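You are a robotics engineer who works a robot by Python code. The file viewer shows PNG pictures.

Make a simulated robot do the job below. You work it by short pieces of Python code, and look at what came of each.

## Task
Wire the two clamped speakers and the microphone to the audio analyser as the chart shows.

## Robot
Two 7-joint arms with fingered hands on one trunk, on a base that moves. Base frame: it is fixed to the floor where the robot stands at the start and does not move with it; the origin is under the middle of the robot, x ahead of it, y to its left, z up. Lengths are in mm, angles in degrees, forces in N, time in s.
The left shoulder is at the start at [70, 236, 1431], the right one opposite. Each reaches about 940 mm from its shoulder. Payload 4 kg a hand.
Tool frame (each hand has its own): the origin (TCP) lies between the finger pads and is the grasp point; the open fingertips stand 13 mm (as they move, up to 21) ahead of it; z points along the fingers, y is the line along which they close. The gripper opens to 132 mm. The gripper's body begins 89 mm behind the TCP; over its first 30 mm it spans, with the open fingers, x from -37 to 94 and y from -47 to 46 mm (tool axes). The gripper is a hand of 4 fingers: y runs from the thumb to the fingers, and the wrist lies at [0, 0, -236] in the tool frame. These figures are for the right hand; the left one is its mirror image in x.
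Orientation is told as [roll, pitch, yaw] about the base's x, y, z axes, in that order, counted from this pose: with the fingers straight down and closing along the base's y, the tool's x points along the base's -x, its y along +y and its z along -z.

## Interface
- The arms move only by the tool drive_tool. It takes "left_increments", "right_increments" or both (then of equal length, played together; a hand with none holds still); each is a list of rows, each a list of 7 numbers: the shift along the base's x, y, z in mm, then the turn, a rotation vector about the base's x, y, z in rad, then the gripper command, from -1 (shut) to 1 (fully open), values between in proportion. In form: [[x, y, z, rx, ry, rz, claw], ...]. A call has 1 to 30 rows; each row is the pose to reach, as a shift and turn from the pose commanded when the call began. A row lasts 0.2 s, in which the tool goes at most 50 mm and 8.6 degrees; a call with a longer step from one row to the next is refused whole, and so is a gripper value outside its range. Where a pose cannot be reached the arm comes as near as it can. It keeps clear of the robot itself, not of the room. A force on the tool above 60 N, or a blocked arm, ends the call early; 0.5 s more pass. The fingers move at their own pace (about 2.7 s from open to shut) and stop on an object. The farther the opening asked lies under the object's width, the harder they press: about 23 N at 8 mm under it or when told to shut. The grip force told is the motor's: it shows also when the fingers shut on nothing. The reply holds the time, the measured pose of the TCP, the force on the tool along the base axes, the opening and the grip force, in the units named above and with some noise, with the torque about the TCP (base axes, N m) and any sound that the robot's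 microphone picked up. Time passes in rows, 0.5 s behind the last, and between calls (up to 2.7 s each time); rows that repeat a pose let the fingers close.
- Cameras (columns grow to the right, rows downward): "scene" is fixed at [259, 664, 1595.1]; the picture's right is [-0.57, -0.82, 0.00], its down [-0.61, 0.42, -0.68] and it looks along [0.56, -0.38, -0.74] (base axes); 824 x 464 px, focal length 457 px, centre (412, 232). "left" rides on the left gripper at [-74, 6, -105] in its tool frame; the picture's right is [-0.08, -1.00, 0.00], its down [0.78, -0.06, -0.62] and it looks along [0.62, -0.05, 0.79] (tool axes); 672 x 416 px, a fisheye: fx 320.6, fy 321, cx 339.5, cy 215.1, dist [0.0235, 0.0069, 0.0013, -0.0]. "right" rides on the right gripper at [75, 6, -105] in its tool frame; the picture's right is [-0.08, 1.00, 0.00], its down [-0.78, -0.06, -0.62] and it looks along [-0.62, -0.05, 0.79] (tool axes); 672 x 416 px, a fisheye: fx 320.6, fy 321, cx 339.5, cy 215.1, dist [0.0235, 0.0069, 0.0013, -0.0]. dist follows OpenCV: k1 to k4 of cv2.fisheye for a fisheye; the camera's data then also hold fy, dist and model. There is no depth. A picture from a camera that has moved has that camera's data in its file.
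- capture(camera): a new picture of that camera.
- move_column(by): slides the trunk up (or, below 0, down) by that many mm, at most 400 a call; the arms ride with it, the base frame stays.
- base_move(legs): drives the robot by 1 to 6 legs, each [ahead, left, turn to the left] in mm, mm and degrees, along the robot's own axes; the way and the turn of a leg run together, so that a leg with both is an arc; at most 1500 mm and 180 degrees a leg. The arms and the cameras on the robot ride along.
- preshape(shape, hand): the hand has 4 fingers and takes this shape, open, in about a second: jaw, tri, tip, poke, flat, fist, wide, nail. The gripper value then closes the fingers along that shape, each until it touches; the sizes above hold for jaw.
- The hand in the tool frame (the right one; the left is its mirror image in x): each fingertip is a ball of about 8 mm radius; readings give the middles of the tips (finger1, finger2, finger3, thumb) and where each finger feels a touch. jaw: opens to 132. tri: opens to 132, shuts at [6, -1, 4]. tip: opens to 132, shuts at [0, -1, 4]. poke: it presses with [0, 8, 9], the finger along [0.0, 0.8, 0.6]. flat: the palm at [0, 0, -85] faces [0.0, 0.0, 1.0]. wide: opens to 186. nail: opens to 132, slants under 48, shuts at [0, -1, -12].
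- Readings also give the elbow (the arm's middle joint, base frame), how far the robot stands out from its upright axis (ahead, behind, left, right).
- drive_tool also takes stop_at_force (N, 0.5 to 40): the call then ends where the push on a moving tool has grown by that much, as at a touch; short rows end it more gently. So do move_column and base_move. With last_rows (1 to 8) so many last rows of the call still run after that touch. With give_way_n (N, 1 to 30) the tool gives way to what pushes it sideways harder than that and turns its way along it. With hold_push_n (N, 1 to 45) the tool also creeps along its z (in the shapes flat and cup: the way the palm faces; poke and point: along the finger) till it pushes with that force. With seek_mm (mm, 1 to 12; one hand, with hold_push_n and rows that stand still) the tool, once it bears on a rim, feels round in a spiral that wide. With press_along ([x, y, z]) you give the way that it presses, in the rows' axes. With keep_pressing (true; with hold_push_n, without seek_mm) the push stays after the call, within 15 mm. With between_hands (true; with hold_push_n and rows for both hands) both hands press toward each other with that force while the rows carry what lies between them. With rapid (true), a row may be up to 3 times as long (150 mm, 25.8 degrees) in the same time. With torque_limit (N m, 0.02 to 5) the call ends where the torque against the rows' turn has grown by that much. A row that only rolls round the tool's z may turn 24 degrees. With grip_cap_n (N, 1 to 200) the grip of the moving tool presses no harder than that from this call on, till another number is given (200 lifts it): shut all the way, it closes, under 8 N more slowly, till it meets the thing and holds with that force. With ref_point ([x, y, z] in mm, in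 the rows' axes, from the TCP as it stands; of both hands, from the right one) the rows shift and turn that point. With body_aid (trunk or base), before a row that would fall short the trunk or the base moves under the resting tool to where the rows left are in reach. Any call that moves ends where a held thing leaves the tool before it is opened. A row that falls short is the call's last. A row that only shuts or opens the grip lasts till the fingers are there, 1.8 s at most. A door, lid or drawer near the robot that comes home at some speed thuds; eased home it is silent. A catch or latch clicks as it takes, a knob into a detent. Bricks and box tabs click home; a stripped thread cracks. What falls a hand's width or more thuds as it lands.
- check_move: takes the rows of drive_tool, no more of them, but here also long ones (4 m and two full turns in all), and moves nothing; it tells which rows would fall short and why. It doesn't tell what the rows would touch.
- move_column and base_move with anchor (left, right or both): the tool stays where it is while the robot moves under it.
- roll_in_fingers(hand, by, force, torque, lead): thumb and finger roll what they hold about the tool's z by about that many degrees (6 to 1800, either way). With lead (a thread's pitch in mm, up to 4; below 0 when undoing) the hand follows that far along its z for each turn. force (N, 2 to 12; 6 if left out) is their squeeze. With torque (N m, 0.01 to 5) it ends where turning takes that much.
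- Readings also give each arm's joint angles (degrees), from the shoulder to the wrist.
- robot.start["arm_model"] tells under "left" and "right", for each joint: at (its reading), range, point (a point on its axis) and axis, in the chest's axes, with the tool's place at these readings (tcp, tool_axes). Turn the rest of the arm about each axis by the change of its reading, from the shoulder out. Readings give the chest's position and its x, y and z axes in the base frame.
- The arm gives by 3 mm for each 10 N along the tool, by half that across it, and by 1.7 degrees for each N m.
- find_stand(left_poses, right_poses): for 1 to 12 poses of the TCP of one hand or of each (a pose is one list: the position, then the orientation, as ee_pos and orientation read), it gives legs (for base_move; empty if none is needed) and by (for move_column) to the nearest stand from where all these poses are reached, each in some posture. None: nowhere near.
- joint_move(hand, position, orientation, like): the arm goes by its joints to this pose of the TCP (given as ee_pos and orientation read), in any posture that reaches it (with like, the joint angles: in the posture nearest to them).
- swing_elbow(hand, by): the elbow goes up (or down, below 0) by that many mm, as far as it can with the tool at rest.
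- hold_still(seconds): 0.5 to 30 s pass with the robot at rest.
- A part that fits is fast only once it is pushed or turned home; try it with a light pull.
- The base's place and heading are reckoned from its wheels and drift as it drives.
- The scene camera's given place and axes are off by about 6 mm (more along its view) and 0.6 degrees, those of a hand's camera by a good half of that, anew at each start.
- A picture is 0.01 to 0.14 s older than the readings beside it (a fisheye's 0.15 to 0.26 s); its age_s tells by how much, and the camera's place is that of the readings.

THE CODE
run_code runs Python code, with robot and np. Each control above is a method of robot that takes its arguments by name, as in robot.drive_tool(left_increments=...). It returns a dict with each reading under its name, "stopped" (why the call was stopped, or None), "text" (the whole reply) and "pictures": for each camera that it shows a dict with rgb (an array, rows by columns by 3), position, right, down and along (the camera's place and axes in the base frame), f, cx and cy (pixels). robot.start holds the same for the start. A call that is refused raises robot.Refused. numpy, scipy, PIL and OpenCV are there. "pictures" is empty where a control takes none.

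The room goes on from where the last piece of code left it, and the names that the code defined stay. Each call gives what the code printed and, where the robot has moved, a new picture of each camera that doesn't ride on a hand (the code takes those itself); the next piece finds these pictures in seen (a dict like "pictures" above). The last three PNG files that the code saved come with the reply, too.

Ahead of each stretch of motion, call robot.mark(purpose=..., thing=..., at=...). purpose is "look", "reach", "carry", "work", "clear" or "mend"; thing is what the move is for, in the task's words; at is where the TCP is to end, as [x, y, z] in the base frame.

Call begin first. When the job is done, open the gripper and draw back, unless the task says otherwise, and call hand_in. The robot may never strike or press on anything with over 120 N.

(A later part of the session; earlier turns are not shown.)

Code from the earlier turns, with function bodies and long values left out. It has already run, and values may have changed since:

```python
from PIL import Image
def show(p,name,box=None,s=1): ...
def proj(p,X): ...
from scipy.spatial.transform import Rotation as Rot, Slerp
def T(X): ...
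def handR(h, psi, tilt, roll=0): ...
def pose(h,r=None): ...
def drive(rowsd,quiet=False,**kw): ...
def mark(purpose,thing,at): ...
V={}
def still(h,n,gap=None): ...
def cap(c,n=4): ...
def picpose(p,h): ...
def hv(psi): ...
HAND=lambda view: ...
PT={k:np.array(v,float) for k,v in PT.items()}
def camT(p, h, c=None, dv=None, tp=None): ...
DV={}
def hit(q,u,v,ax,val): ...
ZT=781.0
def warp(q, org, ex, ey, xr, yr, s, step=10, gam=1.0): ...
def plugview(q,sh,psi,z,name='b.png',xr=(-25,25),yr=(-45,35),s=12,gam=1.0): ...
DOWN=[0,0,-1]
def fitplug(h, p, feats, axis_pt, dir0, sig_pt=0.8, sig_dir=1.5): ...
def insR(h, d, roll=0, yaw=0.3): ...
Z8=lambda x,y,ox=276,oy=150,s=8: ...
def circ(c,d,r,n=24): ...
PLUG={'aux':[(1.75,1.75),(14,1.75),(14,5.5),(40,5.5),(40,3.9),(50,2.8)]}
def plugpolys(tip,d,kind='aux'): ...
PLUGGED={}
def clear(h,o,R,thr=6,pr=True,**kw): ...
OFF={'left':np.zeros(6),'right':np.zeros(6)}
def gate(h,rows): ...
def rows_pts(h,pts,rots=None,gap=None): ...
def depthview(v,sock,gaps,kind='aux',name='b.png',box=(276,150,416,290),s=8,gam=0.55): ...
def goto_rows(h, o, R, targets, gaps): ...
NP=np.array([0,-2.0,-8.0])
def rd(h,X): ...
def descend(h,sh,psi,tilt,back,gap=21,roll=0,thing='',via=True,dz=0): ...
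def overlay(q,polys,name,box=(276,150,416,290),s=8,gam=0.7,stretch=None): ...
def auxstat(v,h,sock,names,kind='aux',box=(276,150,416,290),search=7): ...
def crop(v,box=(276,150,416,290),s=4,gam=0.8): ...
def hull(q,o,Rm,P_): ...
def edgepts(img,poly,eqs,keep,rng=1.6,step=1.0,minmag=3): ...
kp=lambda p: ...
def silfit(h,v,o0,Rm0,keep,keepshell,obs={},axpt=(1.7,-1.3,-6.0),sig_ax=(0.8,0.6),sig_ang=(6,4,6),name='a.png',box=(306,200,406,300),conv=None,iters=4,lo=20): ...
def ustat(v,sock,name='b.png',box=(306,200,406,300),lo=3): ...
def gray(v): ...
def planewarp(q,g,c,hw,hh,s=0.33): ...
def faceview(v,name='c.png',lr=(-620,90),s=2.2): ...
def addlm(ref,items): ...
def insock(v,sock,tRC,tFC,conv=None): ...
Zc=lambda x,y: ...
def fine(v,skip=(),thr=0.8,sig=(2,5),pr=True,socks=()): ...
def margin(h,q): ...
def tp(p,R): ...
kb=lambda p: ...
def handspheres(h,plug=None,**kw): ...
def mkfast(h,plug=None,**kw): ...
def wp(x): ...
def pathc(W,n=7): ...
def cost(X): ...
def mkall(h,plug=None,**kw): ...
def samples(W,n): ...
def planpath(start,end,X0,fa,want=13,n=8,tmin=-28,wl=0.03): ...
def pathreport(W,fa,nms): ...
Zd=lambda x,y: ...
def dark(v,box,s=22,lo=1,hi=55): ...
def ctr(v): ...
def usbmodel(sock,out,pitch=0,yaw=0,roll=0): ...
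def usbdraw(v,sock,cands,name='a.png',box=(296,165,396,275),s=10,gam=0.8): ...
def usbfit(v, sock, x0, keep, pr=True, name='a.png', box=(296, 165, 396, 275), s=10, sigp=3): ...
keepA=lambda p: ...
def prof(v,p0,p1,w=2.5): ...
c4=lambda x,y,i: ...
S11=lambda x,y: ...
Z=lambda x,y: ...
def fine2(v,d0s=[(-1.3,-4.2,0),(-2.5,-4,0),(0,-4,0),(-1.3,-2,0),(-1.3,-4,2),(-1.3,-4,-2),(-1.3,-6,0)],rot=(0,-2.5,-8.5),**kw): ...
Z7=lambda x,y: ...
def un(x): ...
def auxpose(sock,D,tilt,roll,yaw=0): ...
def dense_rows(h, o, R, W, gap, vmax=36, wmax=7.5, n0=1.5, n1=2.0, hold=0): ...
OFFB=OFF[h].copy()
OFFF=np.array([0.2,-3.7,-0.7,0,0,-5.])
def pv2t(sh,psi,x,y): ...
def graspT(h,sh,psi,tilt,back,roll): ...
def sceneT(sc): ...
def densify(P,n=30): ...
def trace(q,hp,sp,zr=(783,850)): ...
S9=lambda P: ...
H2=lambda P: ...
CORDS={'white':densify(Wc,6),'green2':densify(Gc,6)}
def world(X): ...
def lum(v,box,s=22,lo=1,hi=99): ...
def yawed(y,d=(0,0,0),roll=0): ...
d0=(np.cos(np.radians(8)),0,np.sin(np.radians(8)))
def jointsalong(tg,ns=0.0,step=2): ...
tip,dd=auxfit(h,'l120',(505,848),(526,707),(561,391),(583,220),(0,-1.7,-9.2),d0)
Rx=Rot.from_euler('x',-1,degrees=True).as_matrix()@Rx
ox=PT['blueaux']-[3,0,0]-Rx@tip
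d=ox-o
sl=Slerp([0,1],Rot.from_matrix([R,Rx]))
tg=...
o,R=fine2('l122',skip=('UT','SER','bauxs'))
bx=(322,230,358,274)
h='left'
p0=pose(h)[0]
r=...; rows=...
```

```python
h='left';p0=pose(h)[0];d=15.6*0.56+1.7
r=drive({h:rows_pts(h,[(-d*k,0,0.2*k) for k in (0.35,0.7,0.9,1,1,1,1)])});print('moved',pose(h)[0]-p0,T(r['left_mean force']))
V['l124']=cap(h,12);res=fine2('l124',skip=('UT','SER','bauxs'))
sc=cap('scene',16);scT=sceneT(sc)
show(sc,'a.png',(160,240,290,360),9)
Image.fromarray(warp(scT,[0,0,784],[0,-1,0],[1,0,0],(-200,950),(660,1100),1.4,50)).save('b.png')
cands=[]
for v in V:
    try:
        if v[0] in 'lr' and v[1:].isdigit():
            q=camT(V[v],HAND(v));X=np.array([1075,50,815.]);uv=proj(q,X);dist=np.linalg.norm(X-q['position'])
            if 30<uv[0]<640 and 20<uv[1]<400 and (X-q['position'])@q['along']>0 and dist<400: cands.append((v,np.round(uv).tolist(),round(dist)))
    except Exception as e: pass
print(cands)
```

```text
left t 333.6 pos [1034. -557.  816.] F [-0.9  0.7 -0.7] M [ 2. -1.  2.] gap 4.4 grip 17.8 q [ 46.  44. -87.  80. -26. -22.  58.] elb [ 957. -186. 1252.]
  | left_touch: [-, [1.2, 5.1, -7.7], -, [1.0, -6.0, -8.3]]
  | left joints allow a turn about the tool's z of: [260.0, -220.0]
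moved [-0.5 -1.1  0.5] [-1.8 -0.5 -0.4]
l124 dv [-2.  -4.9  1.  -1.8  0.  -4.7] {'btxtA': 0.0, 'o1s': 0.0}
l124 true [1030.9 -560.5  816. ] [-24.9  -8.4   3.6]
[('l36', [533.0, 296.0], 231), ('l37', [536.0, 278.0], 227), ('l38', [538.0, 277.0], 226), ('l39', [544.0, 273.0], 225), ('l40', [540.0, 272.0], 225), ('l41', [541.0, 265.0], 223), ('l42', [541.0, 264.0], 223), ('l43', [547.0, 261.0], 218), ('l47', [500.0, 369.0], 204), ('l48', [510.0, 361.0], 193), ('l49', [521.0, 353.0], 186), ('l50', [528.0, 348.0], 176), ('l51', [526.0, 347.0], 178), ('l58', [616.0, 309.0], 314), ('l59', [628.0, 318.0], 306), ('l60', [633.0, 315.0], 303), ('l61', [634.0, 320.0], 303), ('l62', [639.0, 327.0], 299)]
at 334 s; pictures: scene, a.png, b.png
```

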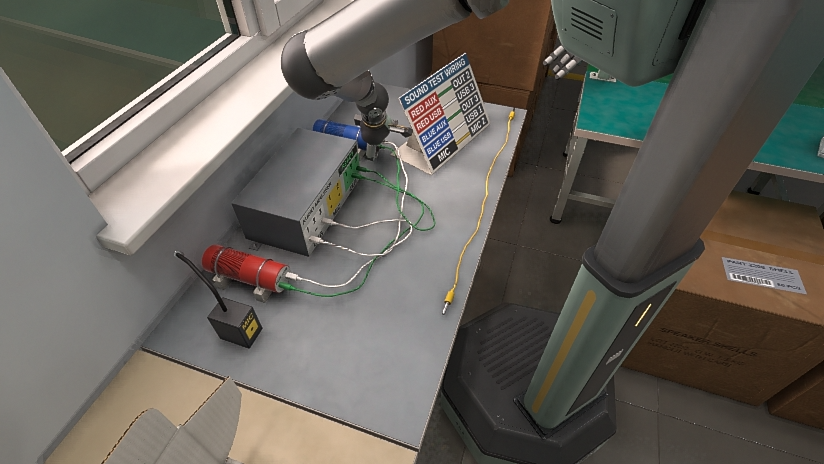

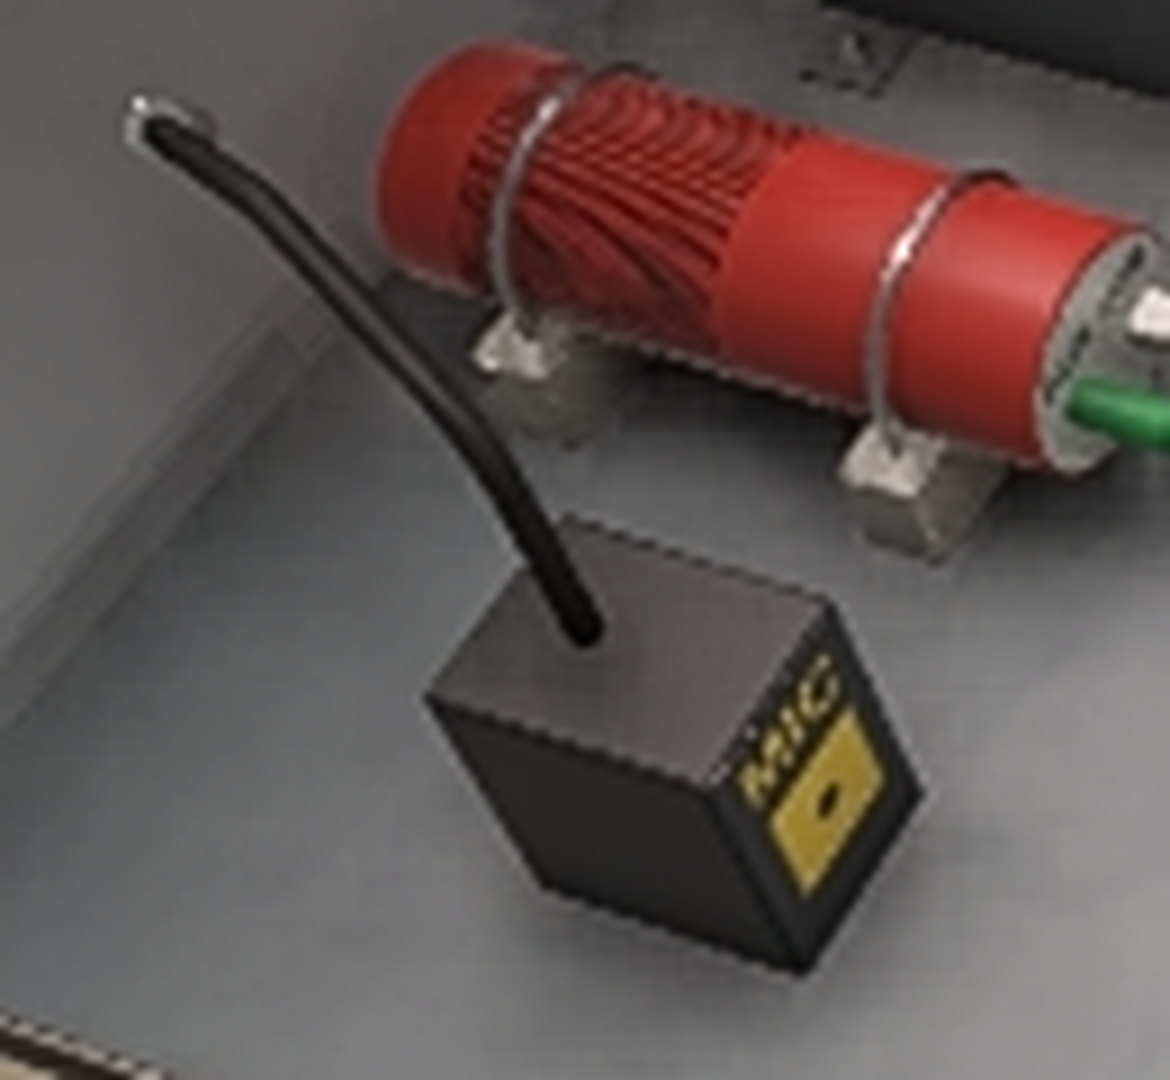

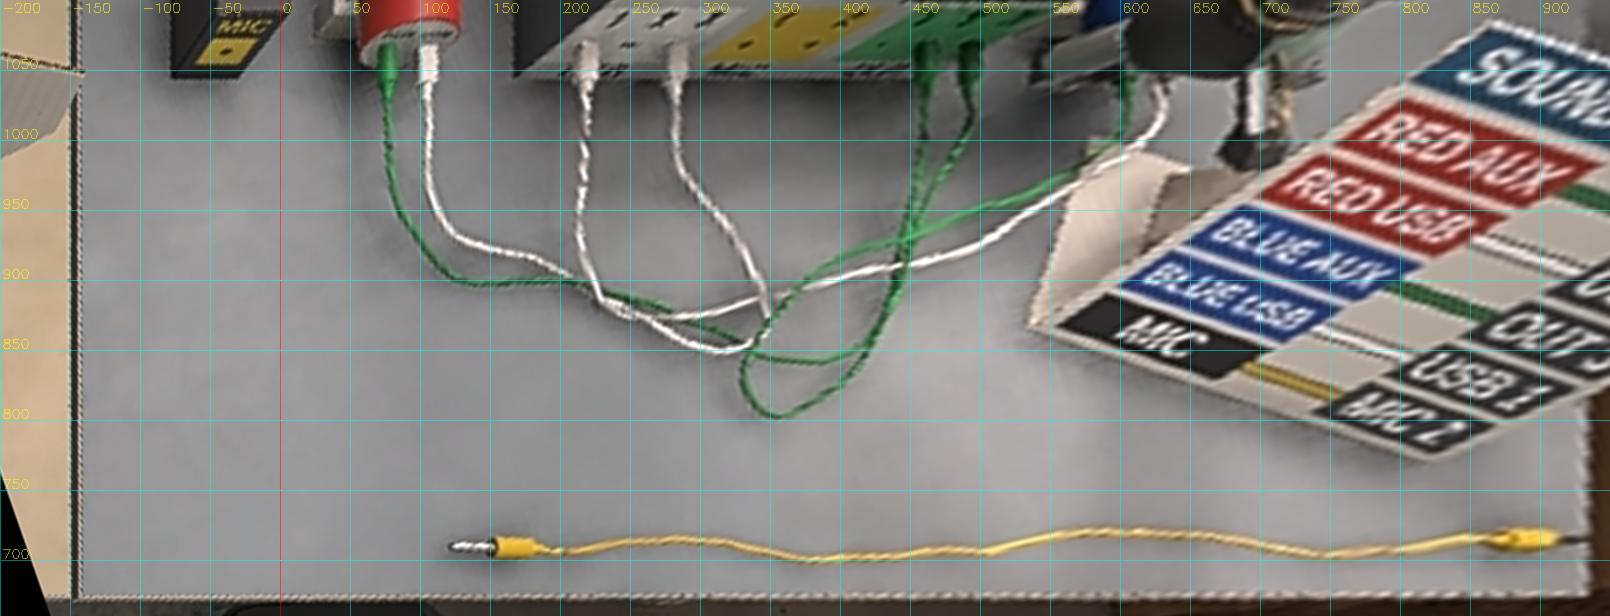

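```python
h='left';p0=pose(h)[0]
r=drive({h:rows_pts(h,[(-2.8*k,0,0) for k in (0.5,0.9,1,1,1)])});print('moved',pose(h)[0]-p0,T(r['left_mean force']))
V['l125']=cap(h,12);o,R=fine2('l125',skip=('UT','SER','bauxs'))
Image.fromarray(np.hstack([crop(v,(296,150,396,290),5,0.6) for v in ('l123','l125')])).save('a.png')
plugview(scT,(709,-152),90,ZT+7,name='c.png',xr=(-30,30),yr=(-65,40),s=7)
oc=o+[-1.2,0,0];up=-R[:,2]
fa,nms=mkall(h,gap=15,sq=0)
pre=[(o+[0,0.4,0],R),(o+[0,0.4,0],R),(o+[-1.5,0,0]+3.5*up,R),(o+[-5,2,0]+11*up,R),(o+[-10,8,0]+21*up,R)]
for p,Rx in pre: print(np.round(p),clear(h,p,Rx,thr=8,gap=15,sq=0,pr=False))
PLUGGED['blueaux']=(5.7,25)
shY=np.array([709,-152.]);Rh=handR(h,90,8,-2.3);oh=np.array([shY[0],shY[1],ZT+5+34])-(22+6)*hv(90)-Rh@NP
W=[wp((1003,-500,862,1,8,-24)),wp((960,-420,885,10,8,-16)),wp((850,-290,880,45,8,-6)),wp((735,-205,845,82,8,-2)),(oh+[-2,0,0],Rh)]
tg=dense_rows(h,*pre[-1],W,24,vmax=40,n0=1.5,n1=3,hold=2);print(len(tg))
D=fa(np.array([p for p,_ in tg]),np.array([x for _,x in tg]));print({k:(round(float(d.min())),int(d.min(1).argmin()),str(nms[d.min(0).argmin()])) for k,d in D.items() if d.min()<30})
jointsalong(tg,0,3)
rows=goto_rows(h,oc,R,pre+tg,[15]*5+[24]*len(tg));print(len(rows),robot.check_move(left_increments=rows[:30])['text'])
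```

```text
left t 334.7 pos [1033.5 -556.9  816.3] F [ 4.6  0.1 -1.5] M [ 4.  7. -2.] gap 4.1 grip 18.2 q [ 46.  44. -87.  81. -26. -22.  58.] elb [ 953. -182. 1252.]
  | left_touch: [-, [0.8, 5.2, -7.5], -, [0.3, -5.6, -8.5]]
  | left joints allow a turn about the tool's z of: [260.0, -220.0]
moved [-0.5  0.1  0.3] [ 3.7 -1.  -1.3]
l125 dv [-2.  -4.9  0.9 -2.3  0.  -4.5] {'btxtA': 0.0, 'o1s': 0.0}
l125 true [1030.5 -560.5  816.3] [-25.   -8.4   3.7]
[1030. -560.  816.] [(2.8, 'finger', 'plug blueusb'), (5.6, 'thumb', 'blue'), (5.8, 'finger', 'blue'), (6.3, 'palm', 'ana')]
[1030. -560.  816.] [(2.8, 'finger', 'plug blueusb'), (5.6, 'thumb', 'blue'), (5.8, 'finger', 'blue'), (6.3, 'palm', 'ana')]
[1028. -559.  819.] [(5.7, 'finger', 'plug blueusb'), (6.4, 'palm', 'ana'), (7.7, 'thumb', 'blue'), (7.8, 'finger', 'blue')]
[1024. -554.  826.] [(7.1, 'palm', 'ana')]
[1017. -544.  835.] []
20
{'ana': (23, 0, 'palm'), 'blue': (29, 0, 'finger'), 'chart': (18, 2, 'spCdist'), 'plug out3': (24, 1, 'thumb'), 'plug blueaux': (27, 0, 'finger'), 'gusset': (9, 0, 'spCdist'), 'cord green1': (27, 1, 'thumb')}
0 [ 45.  50. -86.  90. -28. -24.  60.] 0.0 [ 953. -153. 1269.] 54
3 [ 44.  61. -86. 108. -36. -35.  74.] 0.0 [ 949.  -91. 1304.] 36
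6 [ 39.  66. -86. 120. -46. -47. 101.] 0.0 [ 938.  -64. 1310.] 24
9 [ 34.  66. -88. 126. -57. -54. 132.] 0.0 [ 927.  -53. 1302.] 18
12 [ 26.  66. -91. 127. -52. -59. 151.] 0.0 [ 911.  -40. 1290.] 17
15 [ 17.  67. -95. 124. -33. -61. 155.] 0.1 [ 891.  -19. 1284.] 17
18 [ 14.  66. -98. 122. -22. -60. 151.] 0.1 [ 883.  -15. 1279.] 21
25 every row is in reach
left fingertips at the last pose, as now bent (base frame): [[760.0, 314.0, 813.0], [685.0, 285.0, 824.0], [734.0, 352.0, 820.0], [667.0, 271.0, 825.0]]
at 335 s; pictures: scene, a.png, c.png
```

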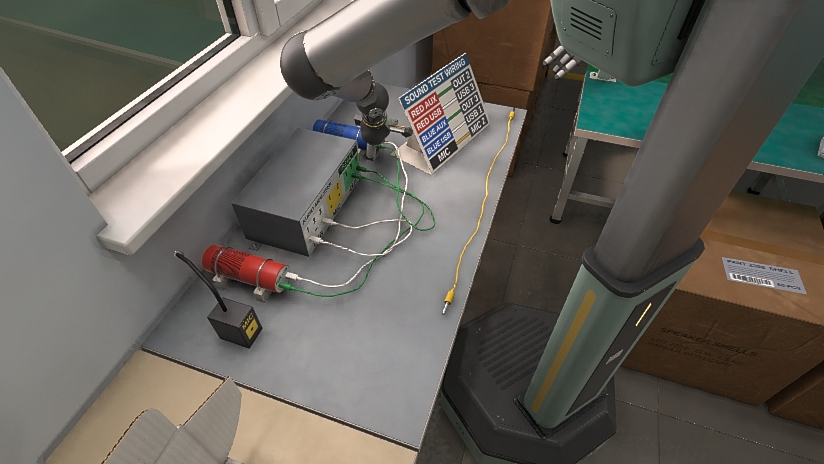

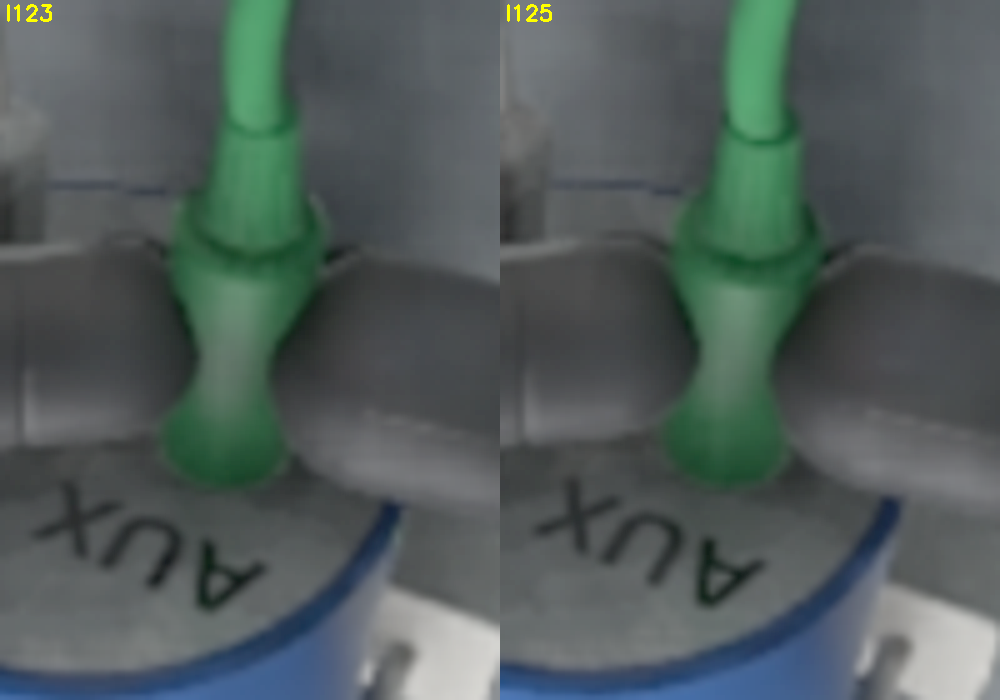

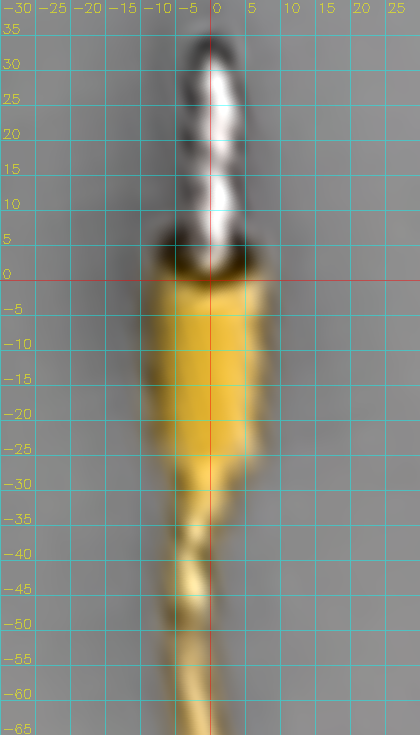

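```python
h='left'
shY=np.array([708.5,-149.]);Rh=handR(h,89,8,-2.3);oh=np.array([shY[0],shY[1],ZT+5+34])-(21+7)*hv(89)-Rh@NP
W=[wp((1003,-500,862,1,8,-24)),wp((960,-420,890,10,8,-16)),wp((850,-290,892,45,8,-6)),wp((735,-205,850,82,8,-2)),(oh+[-2,0,0],Rh)]
tg=dense_rows(h,*pre[-1],W,24,vmax=40,n0=1.5,n1=3,hold=2)
rows=goto_rows(h,oc,R,pre,[15]*5);gate(h,rows)
mark('clear','green plug in BLUE AUX',rd(h,pre[-1][0]))
r=drive({h:rows},grip_cap_n=200)
V['l126']=cap(h,6);Image.fromarray(crop('l126',(236,130,436,320),5,0.6)).save('a.png')
if not r.get('stopped') and np.linalg.norm(r['left_force'])<1.5:
    rows=goto_rows(h,*pre[-1],tg,[24]*len(tg));gate(h,rows)
    mark('reach','yellow cable, plug for the microphone',oh)
    r=drive({h:rows})
    V['l127']=cap(h,10);OFF[h]=OFFF.copy()
    plugview(camT(V['l127'],h,dv=OFF[h]),shY,90,ZT+7.3,xr=(-30,30),yr=(-55,40))
```

```text
left t 336.3 pos [1019.4 -540.   835.3] F [-1.3 -0.1 -0.4] M [ 1.  2. -2.] gap 16.2 grip 0.0 q [ 45.  48. -86.  88. -27. -25.  59.] elb [ 960. -160. 1262.]
  | left joints allow a turn about the tool's z of: [260.0, -210.0]
left t 340.5 pos [ 710.6 -172.3  811.5] F [ 0.4  0.1 -1. ] M [1. 2. 0.] gap 23.5 grip 0.0 q [  14.   67. -100.  122.  -17.  -60.  147.] elb [ 891.  -14. 1281.]
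  | left joints allow a turn about the tool's z of: [350.0, -30.0]
at 341 s; pictures: scene, a.png, b.png
```

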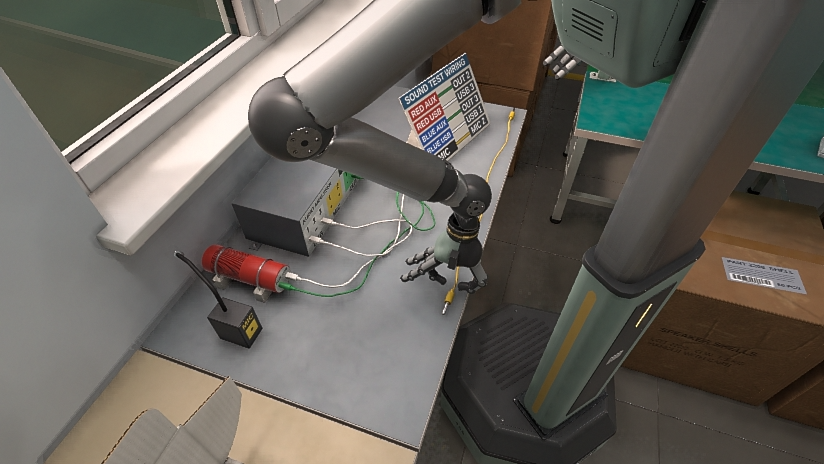

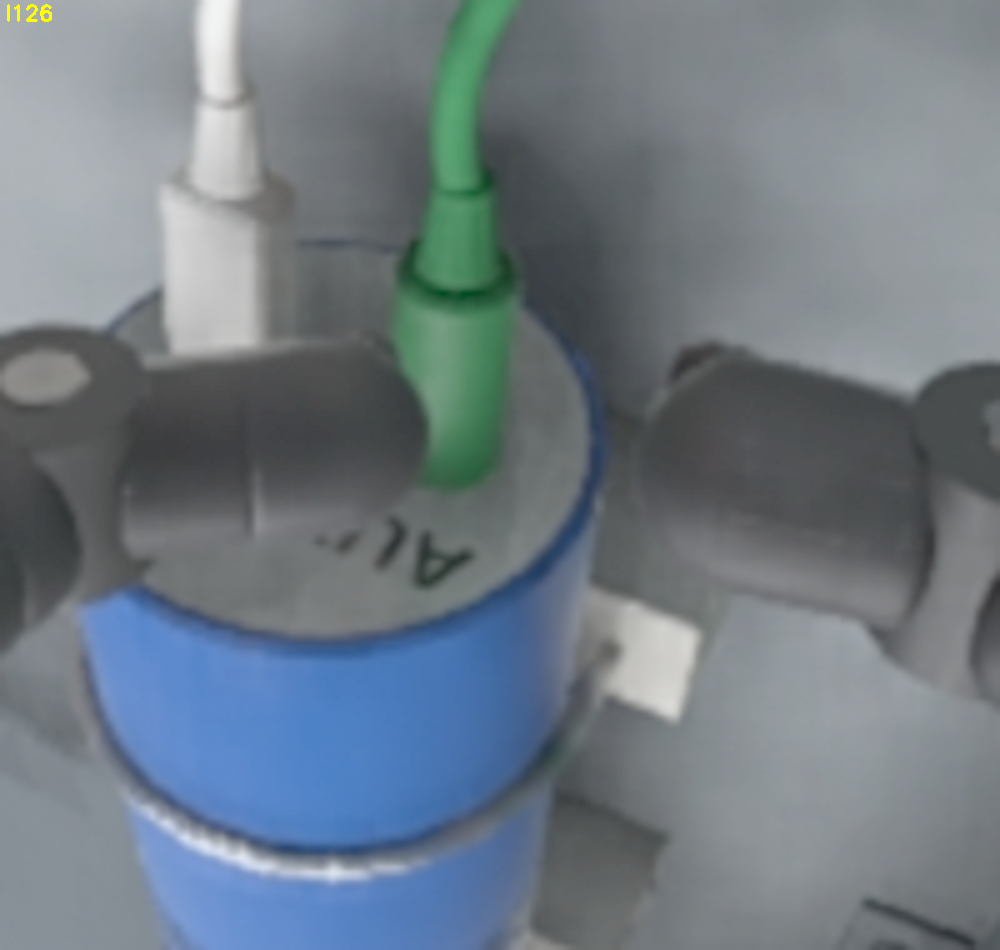

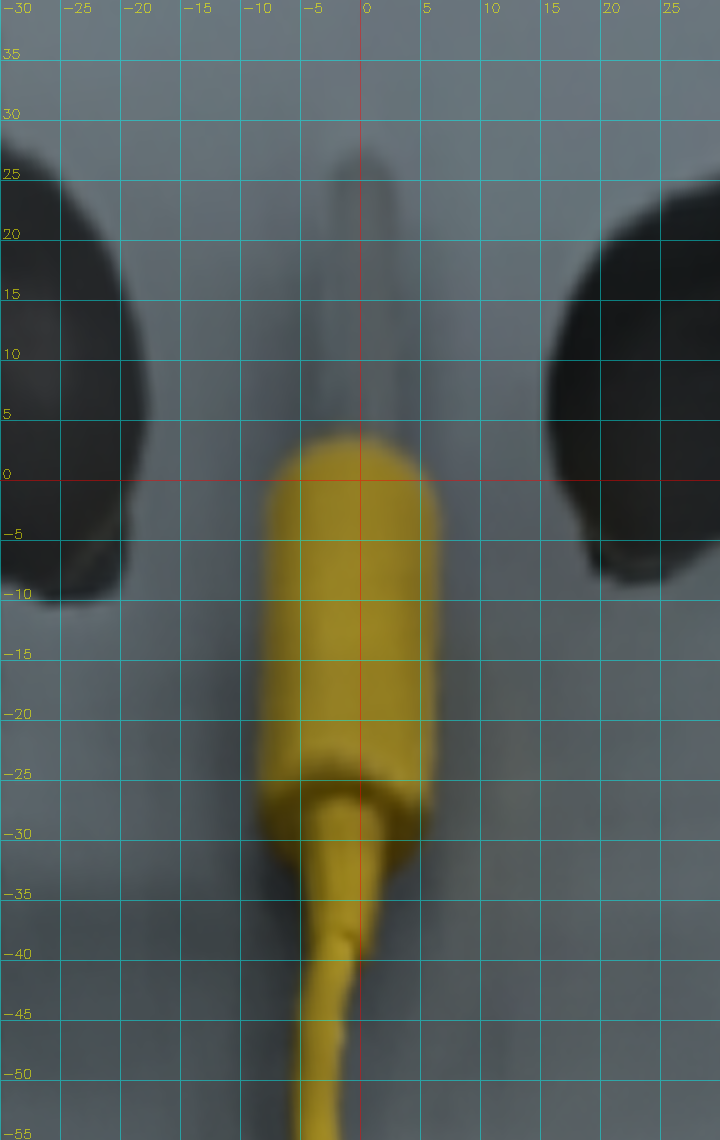

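```python
h='left';AX=np.array([0,-1.5,-10.3])
print({k:np.round(v,1).tolist() for k,v in PT.items() if k in('mic','mic1','mic2','redaux','redusb','out1','out2','usb3')})
CORDS['redaux']=densify([(1009,-57.5,823),(980,-59,819),(950,-66,808),(920,-88,792),(900,-120,784)],6)
for roll in (0,-8,-15,-22):
    outp=[]
    for D,kw in ((18,dict(gap=8)),(35,dict(gap=10)),(60,dict(gap=10)),(18,dict(gap=19,sq=0))):
        o,R=auxpose('mic',D,8,roll);outp.append([(a,b[:6],c[-7:]) for a,b,c in clear(h,o,R,thr=10,pr=False,**kw)])
    print(roll,*outp,sep=' | ')
for roll in (0,-10,-18,-25,-32):
    outp=[]
    for D,kw in ((20,dict(gap=8)),(32,dict(gap=8)),(35,dict(gap=3)),(50,dict(gap=10)),(34,dict(gap=19,sq=0))):
        o,R=auxpose('mic2',D,8,roll);outp.append([(a,b[:6],c[-7:]) for a,b,c in clear(h,o,R,thr=6,pr=False,**kw)])
    print('mic2',roll,*outp,sep=' | ')
```

```text
{'redaux': [1044.0, -56.7, 823.0], 'redusb': [1044.0, -82.6, 823.0], 'mic': [1044.6, 50.5, 817.7], 'out2': [1044.4, -419.5, 824.6], 'out1': [1044.4, -389.3, 824.6], 'mic2': [1044.5, -341.1, 824.6], 'usb3': [1044.4, -248.9, 824.7], 'mic1': [1044.5, -296.9, 824.6]}
0 | [(7.3, 'spNdis', 'red'), (9.0, 'thumb', 'micbox'), (9.9, 'finger', 'micbox')] | [] | [] | [(-13.0, 'spNdis', 'red'), (-4.3, 'spNdis', ' redaux'), (-3.0, 'spCdis', ' redaux'), (-1.3, 'spCdis', ' redaux'), (9.0, 'thumb', 'micbox')]
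-8 | [(3.6, 'spNdis', 'red'), (9.0, 'thumb', 'micbox'), (9.5, 'finger', 'micbox')] | [(7.4, 'spNdis', 'red')] | [] | [(-13.0, 'spNdis', 'red'), (-3.7, 'spCdis', ' redaux'), (-0.9, 'spCdis', ' redaux'), (1.0, 'spNdis', ' redaux'), (9.0, 'thumb', 'micbox')]
-15 | [(3.9, 'spNdis', 'red'), (9.0, 'thumb', 'micbox'), (9.1, 'finger', 'micbox')] | [(7.7, 'spNdis', 'red')] | [] | [(-4.4, 'spNdis', 'red'), (8.2, 'spCdis', ' redaux'), (9.0, 'thumb', 'micbox')]
-22 | [(7.6, 'spNdis', 'red'), (9.0, 'finger', 'micbox'), (9.0, 'thumb', 'micbox')] | [] | [] | [(7.4, 'spNdis', 'red'), (9.0, 'thumb', 'micbox'), (9.7, 'finger', 'micbox')]
mic2 | 0 | [(-12.7, 'spNdis', 'ana'), (-8.6, 'spNpro', 'ana'), (-6.4, 'spCdis', 'ug out2'), (-6.1, 'spNdis', 'ug out2'), (-4.8, 'spCdis', ' green2')] | [(-10.8, 'spNdis', 'ug out2'), (-4.2, 'spCdis', ' green2'), (-3.6, 'spCdis', 'ug out2'), (-0.7, 'spNdis', 'ana'), (3.4, 'spNpro', 'ana')] | [(-10.8, 'spNdis', 'ug out2'), (-3.6, 'spCdis', ' green2'), (-0.7, 'spCdis', 'ug out2'), (2.3, 'spNdis', 'ana')] | [(-8.8, 'spNdis', 'ug out2'), (-4.2, 'spCdis', ' green2'), (-0.9, 'spNdis', ' green2')] | [(-7.0, 'spNdis', 'ug out3'), (-5.6, 'spCdis', ' green1'), (-0.5, 'spCdis', 'ug out3'), (3.4, 'spNdis', 'ana')]
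mic2 | -10 | [(-12.7, 'spNdis', 'ana'), (-10.6, 'spCdis', 'ug out2'), (-8.6, 'spNpro', 'ana'), (-8.4, 'spCdis', ' green2'), (-4.3, 'spNdis', 'ug out2'), (4.1, 'palm', 'ana')] | [(-10.5, 'spNdis', 'ug out2'), (-7.9, 'spCdis', ' green2'), (-6.0, 'spCdis', 'ug out2'), (-0.7, 'spNdis', 'ana'), (3.4, 'spNpro', 'ana')] | [(-10.5, 'spNdis', 'ug out2'), (-7.5, 'spCdis', ' green2'), (-3.1, 'spCdis', 'ug out2'), (2.3, 'spNdis', 'ana')] | [(-9.0, 'spCdis', ' green2'), (-8.7, 'spNdis', 'ug out2'), (0.7, 'spNdis', ' green2')] | [(3.4, 'spNdis', 'ana')]
mic2 | -18 | [(-12.7, 'spNdis', 'ana'), (-8.6, 'spNpro', 'ana'), (-3.5, 'spCdis', 'ug out2'), (-1.7, 'palm', 'ana'), (-1.4, 'spCdis', ' green2'), (1.1, 'spNdis', 'ug out2')] | [(-3.0, 'spCdis', 'ug out2'), (-0.7, 'spNdis', 'ana'), (-0.4, 'spCdis', ' green2'), (0.2, 'spNdis', 'ug out2'), (3.4, 'spNpro', 'ana')] | [(-1.2, 'spCdis', 'ug out2'), (-0.3, 'spCdis', ' green2'), (0.2, 'spNdis', 'ug out2'), (2.3, 'spNdis', 'ana')] | [(0.2, 'spNdis', 'ug out2'), (1.3, 'spCdis', ' green2')] | [(3.4, 'spNdis', 'ana')]
mic2 | -25 | [(-12.7, 'spNdis', 'ana'), (-8.6, 'spNpro', 'ana'), (-3.6, 'palm', 'ana'), (5.9, 'spCdis', 'ug out2')] | [(-0.7, 'spNdis', 'ana'), (3.4, 'spNpro', 'ana')] | [(2.3, 'spNdis', 'ana')] | [] | [(3.4, 'spNdis', 'ana')]
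mic2 | -32 | [(-12.7, 'spNdis', 'ana'), (-8.6, 'spNpro', 'ana'), (-3.6, 'palm', 'ana')] | [(-0.7, 'spNdis', 'ana'), (3.4, 'spNpro', 'ana')] | [(2.3, 'spNdis', 'ana')] | [] | [(3.4, 'spNdis', 'ana')]
at 341 s; pictures: none, as the robot has not moved
```

```python
ims=[V[v]['rgb'] for v in ('l118','l127','l47','l36')]
Image.fromarray(np.vstack([np.hstack(ims[:2]),np.hstack(ims[2:])])).save('a.png')
show(sc,'b.png',(60,330,300,464),5)
for z in (850,900,950,1000,1050): print(z,np.round(hit(scT,229,378,2,z)),np.round(hit(scT,150,408,2,z)),np.round(hit(scT,241,397,2,z)))
```

```text
850 [1009.  163.  850.] [1101.  249.  850.] [971. 184. 850.]
900 [982. 177. 900.] [1067.  258.  900.] [946. 197. 900.]
950 [954. 192. 950.] [1034.  267.  950.] [921. 211. 950.]
1000 [ 927.  207. 1000.] [1000.  276. 1000.] [ 897.  224. 1000.]
1050 [ 900.  221. 1050.] [ 967.  285. 1050.] [ 872.  237. 1050.]
at 341 s; pictures: a.png, b.png
```

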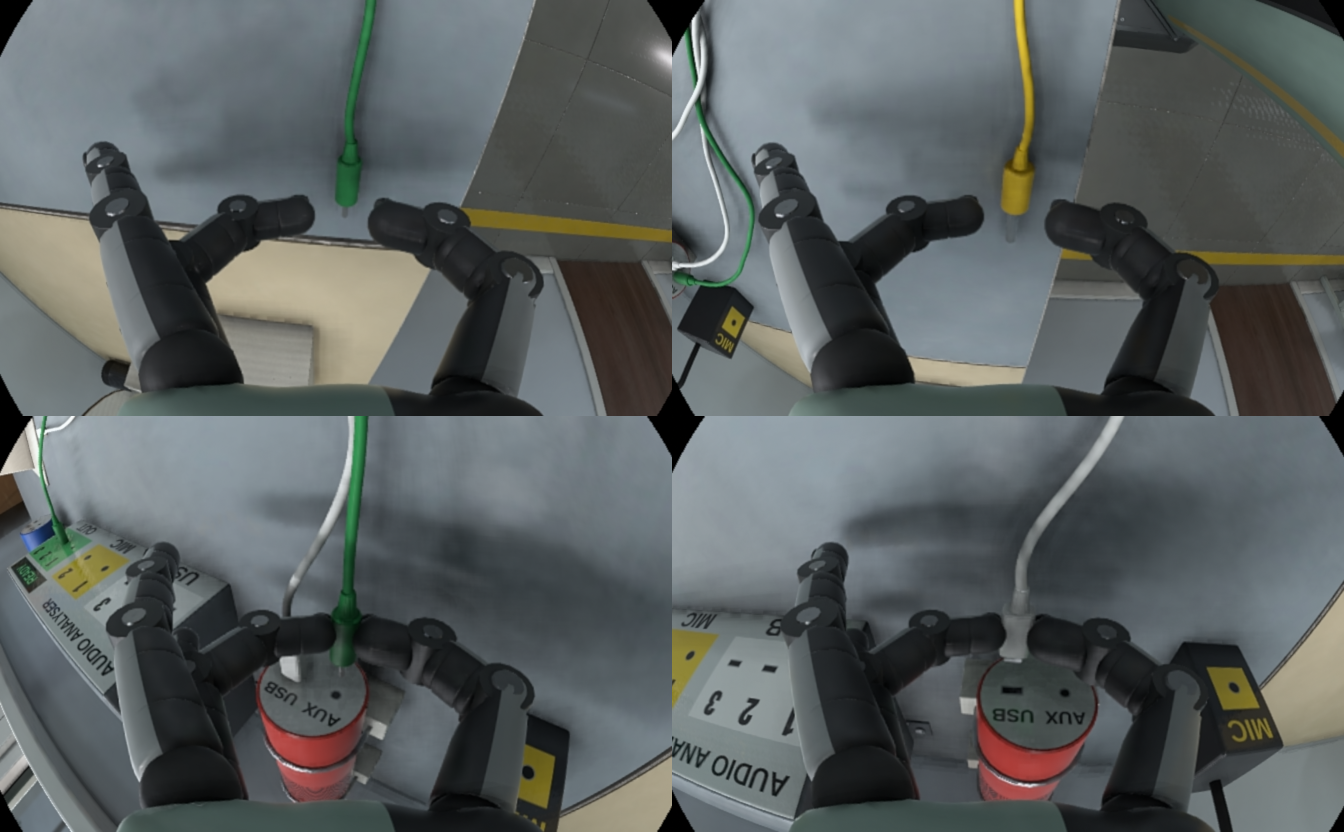

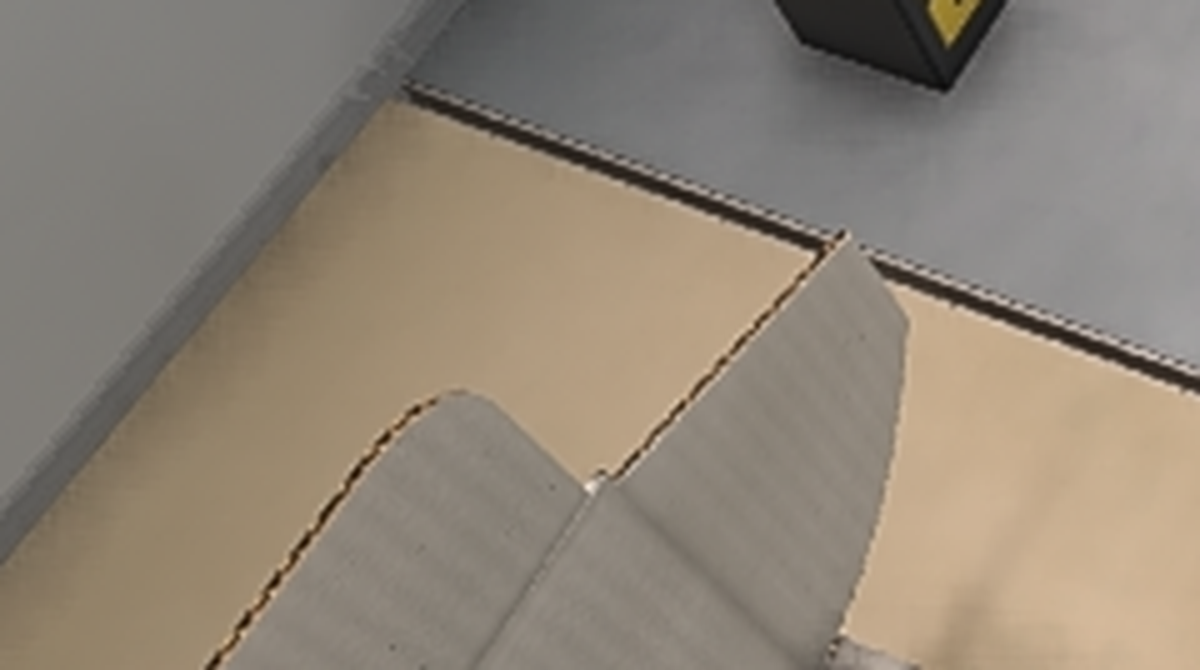

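```python
q=camT(V['l118'],'left',dv=OFFF)
print(hit(q,313,325,2,781),hit(q,225,316,2,781))
Image.fromarray(crop('l118',(0,290,400,416),4,0.8)).save('a.png')
for z in (850,900,950,1000,1050,1100): print(z,np.round(hit(scT,180,426,2,z)),np.round(hit(scT,227,458,2,z)),np.round(proj(q,hit(scT,229,378,2,z))))
```

```text
[757.2 267.2 781. ] [844.6 270.8 781. ]
850 [1036.  257.  850.] [937. 272. 850.] [  3. 289.]
900 [1007.  265.  900.] [915. 280. 900.] [  5. 361.]
950 [978. 273. 950.] [892. 287. 950.] [ 17. 440.]
1000 [ 948.  282. 1000.] [ 870.  294. 1000.] [ 40. 521.]
1050 [ 919.  290. 1050.] [ 847.  302. 1050.] [ 73. 597.]
1100 [ 890.  299. 1100.] [ 825.  309. 1100.] [112. 664.]
at 341 s; pictures: a.png
```

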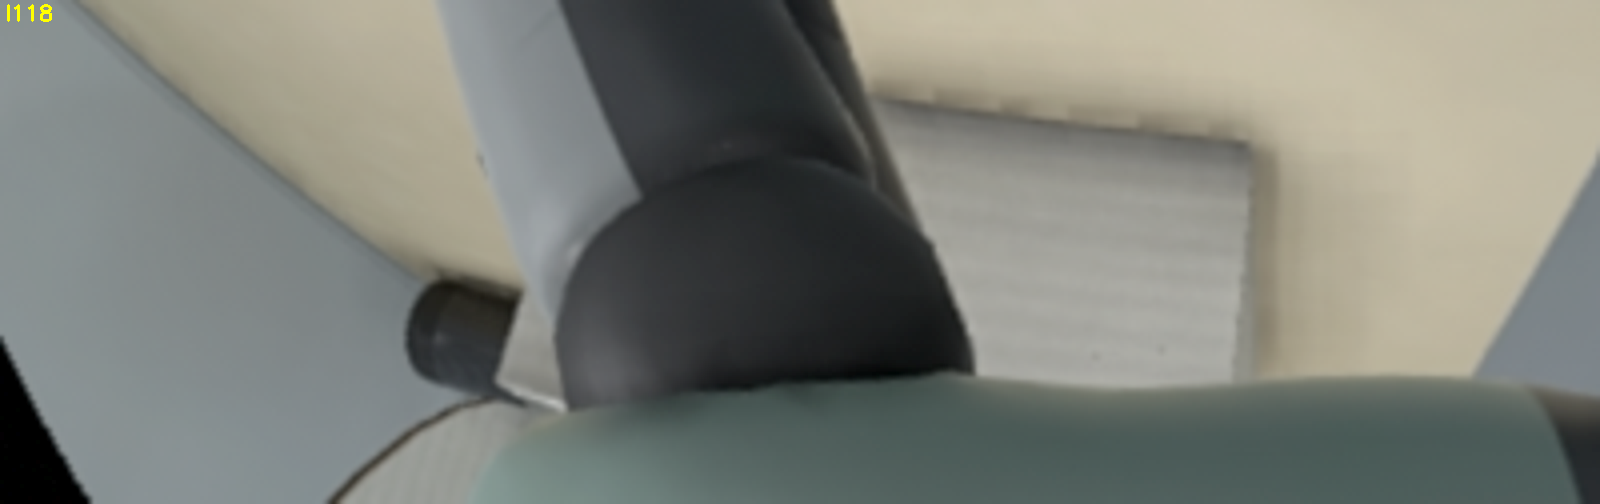

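```python
h='left'
sh=pv2t(shY,90,-0.6,-2.8)[:2]
r=descend(h,sh,88.2,8,19,gap=24,roll=-2.3,thing='yellow cable, plug for the microphone');print(r.get('left_touch'))
if r.get('stopped') and abs(pose(h)[0][2]-778)<2.5:
    p_touch=pose(h)[0]
    r=drive({h:still(h,4,gap=6)},hold_push_n=4.5,press_along=DOWN);print(r.get('left_touch'),r['left_fingertips'])
V['l128']=cap(h,8);Image.fromarray(crop('l128',(276,160,416,300),8,0.7)).save('a.png')
```

```text
expected [ 709.5 -166.1  778.3]
STOPPED stopped in row 11 (left hand): the force on the tool changed by as much as was asked; the commanded pose now lies on the row's line, as far along as the tool got
left t 343.6 pos [ 707.4 -166.4  777.9] F [-0.3 -0.7  0.7] M [-1.  2.  2.] gap 23.9 grip 0.0 q [  13.   64. -102.  115.  -12.  -58.  143.] elb [ 881.  -18. 1264.]
  | left_touch: [-, -, -, [-6.1, -15.2, -3.2]]
  | left joints allow a turn about the tool's z of: [340.0, -160.0]
  | stopped in row 11 (left hand): the force on the tool changed by as much as was asked; the commanded pose now lies on the row's line, as far along as the tool got
[None, None, None, [-6.1, -15.2, -3.2]]
left t 346.1 pos [ 709.1 -166.4  777.6] F [ 1.3 -0.3  6.1] M [ -5. -47.  -2.] gap 9.6 grip 10.7 q [  13.   63. -102.  115.  -11.  -59.  142.] elb [ 882.  -23. 1260.]
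  | left_touch: [[-24.1, 96.2, -0.8], [0.3, 5.7, -11.1], [21.5, 87.0, 5.6], [-1.0, -8.3, -10.9]]
  | left joints allow a turn about the tool's z of: [340.0, -160.0]
[[-24.1, 96.2, -0.8], [0.3, 5.7, -11.1], [21.5, 87.0, 5.6], [-1.0, -8.3, -10.9]] [[-23.0, 97.1, -7.0], [-0.7, 11.2, -11.2], [23.7, 86.7, -0.5], [0.4, -15.2, -13.5]]
at 346 s; pictures: scene, a.png
```

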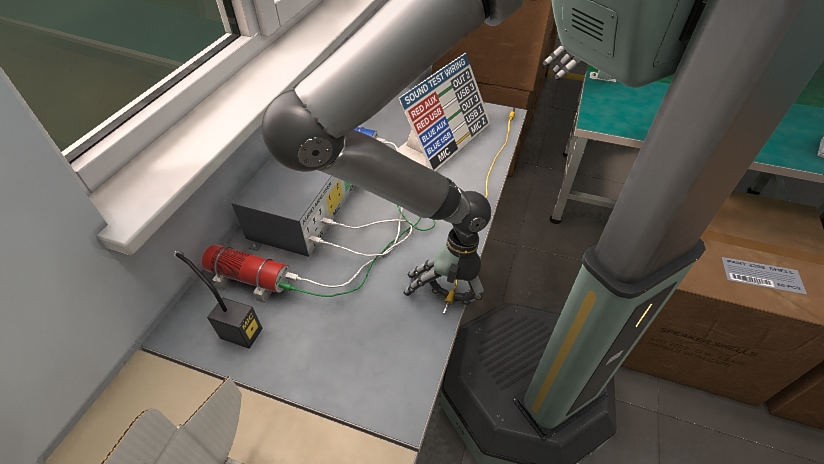

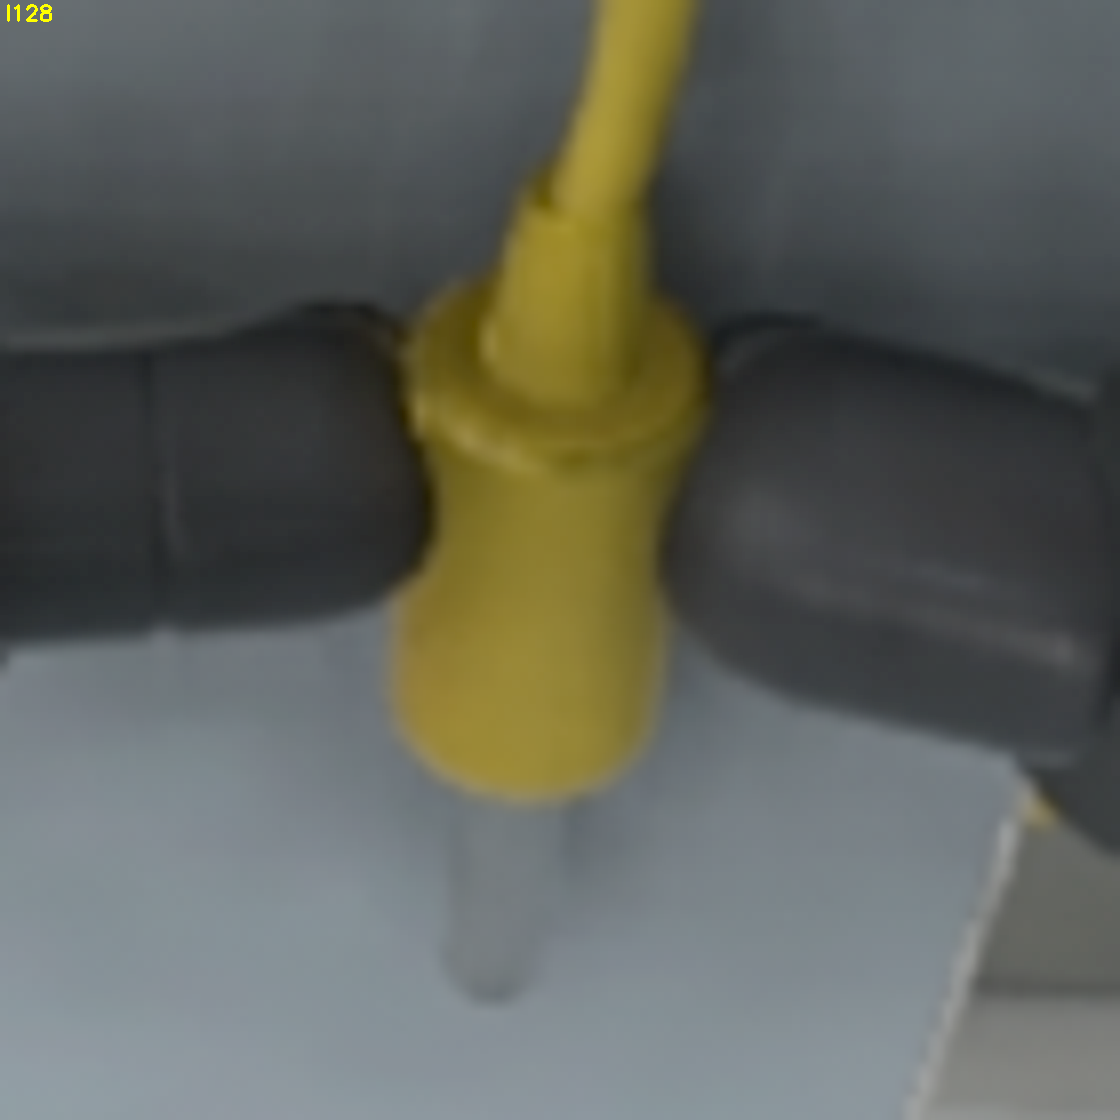

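```python
h='left';Z8y=lambda x,y:np.array(Z8(x,y,276,160))
q=camT(V['l128'],h,dv=OFFF);o,R=picpose(V['l128'],h);o=o+OFFF[:3]
P=[hit(q,*Z8y(*u),2,ZT+7.3) for u in ((492,958),(527,690),(558,368),(590,195))]
print([round(float(np.linalg.norm(p-P[0])),1) for p in P],[np.round(R.T@(p-o),1) for p in P])
print('dia',np.linalg.norm(hit(q,*Z8y(391,680),2,ZT+7.3)-hit(q,*Z8y(662,700),2,ZT+7.3)),np.linalg.norm(hit(q,*Z8y(446,950),2,ZT+7.3)-hit(q,*Z8y(538,960),2,ZT+7.3)))
```

```text
[0.0, 26.9, 51.2, 62.0] [array([43.1, -0.5, -6.3]), array([ 16.4,  -0.6, -10.1]), array([ -7.6,  -0.2, -13.5]), array([-18.3,  -0.8, -15. ])]
dia 14.6842135869756 5.750229161078065
at 346 s; pictures: none, as the robot has not moved
```

```python
h='left';PLUG['jack']=[(3,3.0),(29.9,3.1),(29.9,7.3),(54.6,7.3),(54.6,3.9),(65,2.8)]
def jackfit(v,tp,sh_,re_,rl,axpt,conv=Z8y,sd=2.5):
    return fitplug('left',V[v],[(3,conv(*tp),0.7),(29.9,conv(*sh_),0.8),(54.4,conv(*re_),0.8),(65,conv(*rl),1.0)],np.array(axpt),d0,0.8,sd)
tip,dd=jackfit('l128',(492,958),(527,690),(558,368),(590,195),(0,-1.0,-11.5))
plug=[(tip-s*dd,r_) for s,r_ in ((3,3),(12,3),(21,3),(35,7.3),(48,7.3),(60,4))]
fa,nms=mkall(h,plug=plug,gap=10,sq=1)
R=pose(h)[1];R=Rot.from_rotvec([0,np.radians(0.8),0]).as_matrix()@R;o=p_touch+OFFF[:3]+[0,0,-1.5]
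Rf=insR(h,dd,-22,0.3);of=PT['mic']+[-13,0,0]-Rf@tip;print(of,Rot.from_matrix(Rf@handR('left',0,0,0).T).as_euler('xyz',degrees=True))
pre=[(o+[0,0,4],R),(o+[0,0,11],R)]
W=[(o+[1,6,24],R),wp((730,-70,825,78,8,-3)),wp((790,10,835,50,8,-7)),wp((890,44,830,15,8,-16)),(of+[-28,0,6],insR(h,dd,-21,2)),(of+[2.5,0,0],Rf)]
tg=pre+dense_rows(h,pre[-1][0],R,W,6,vmax=32,n0=1.5,n1=3.5,hold=3);print(len(tg))
D=fa(np.array([p for p,_ in tg]),np.array([x for _,x in tg]));print({k:(round(float(d[3:].min())),int(d[3:].min(1).argmin()),str(nms[d[3:].min(0).argmin()])) for k,d in D.items() if d[3:].min()<30})
jointsalong(tg,0,4)
rows=goto_rows(h,o,R,tg,[6]*len(tg));gate(h,rows)
mark('carry','yellow cable, plug for the microphone',of-OFFB[:3])
r=drive({h:rows});print(r.get('left_touch'))
OFF[h]=np.array([-1.5,-3.5,-0.7,0,0,-6.])
V['l129']=cap(h,12)
Image.fromarray(crop('l129',(276,160,416,310),8,0.7)).save('a.png');Image.fromarray(V['l129']['rgb']).resize((1344,832),Image.BICUBIC).save('b.png')
```

```text
tip [47.  -0.8 -5.2] yaw/pitch dev [-0.2 -0.3] res [ 0.  -0.  -0.3  0.   1.  -0.2 -0.7  0.2 -0.  -0.5 -0.  -0.1 -0.1] tip ahead of pinch 47.4
[985.7  45.4 807.4] [-22.2  -7.2   3. ]
24
{'table': (12, 0, 'spCdist'), 'red': (28, 17, 'spNdist'), 'micbox': (16, 17, 'plug'), 'plug redaux': (19, 17, 'spNdist'), 'cord redaux': (22, 17, 'spNdist')}
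0 [  13.   64. -100.  115.  -15.  -57.  145.] 0.0 [ 877.  -21. 1264.] 27
4 [  13.   74. -107.  120.    2.  -54.  126.] 0.0 [ 881.   12. 1320.] 24
8 [   9.   84. -115.  115.   24.  -38.   91.] 0.0 [ 876.   39. 1379.] 29
12 [   8.   88. -116.  103.   32.  -17.   67.] 0.0 [ 874.   45. 1402.] 31
16 [  10.   86. -115.   81.   34.    9.   55.] 0.0 [ 876.   40. 1386.] 32
20 [  11.   79. -113.   62.   35.   24.   57.] 0.1 [ 878.   27. 1348.] 34
left t 351.1 pos [988.9  50.2 807.6] F [-0.8  0.1 -0.3] M [-1. -2.  1.] gap 9.5 grip 9.7 q [  11.   79. -115.   62.   37.   23.   58.] elb [ 885.   27. 1347.]
  | left_touch: [-, [0.0, 5.8, -11.1], -, [0.3, -9.4, -11.6]]
  | left joints allow a turn about the tool's z of: [240.0, -120.0]
[None, [0.0, 5.8, -11.1], None, [0.3, -9.4, -11.6]]
at 351 s; pictures: scene, a.png, b.png
```

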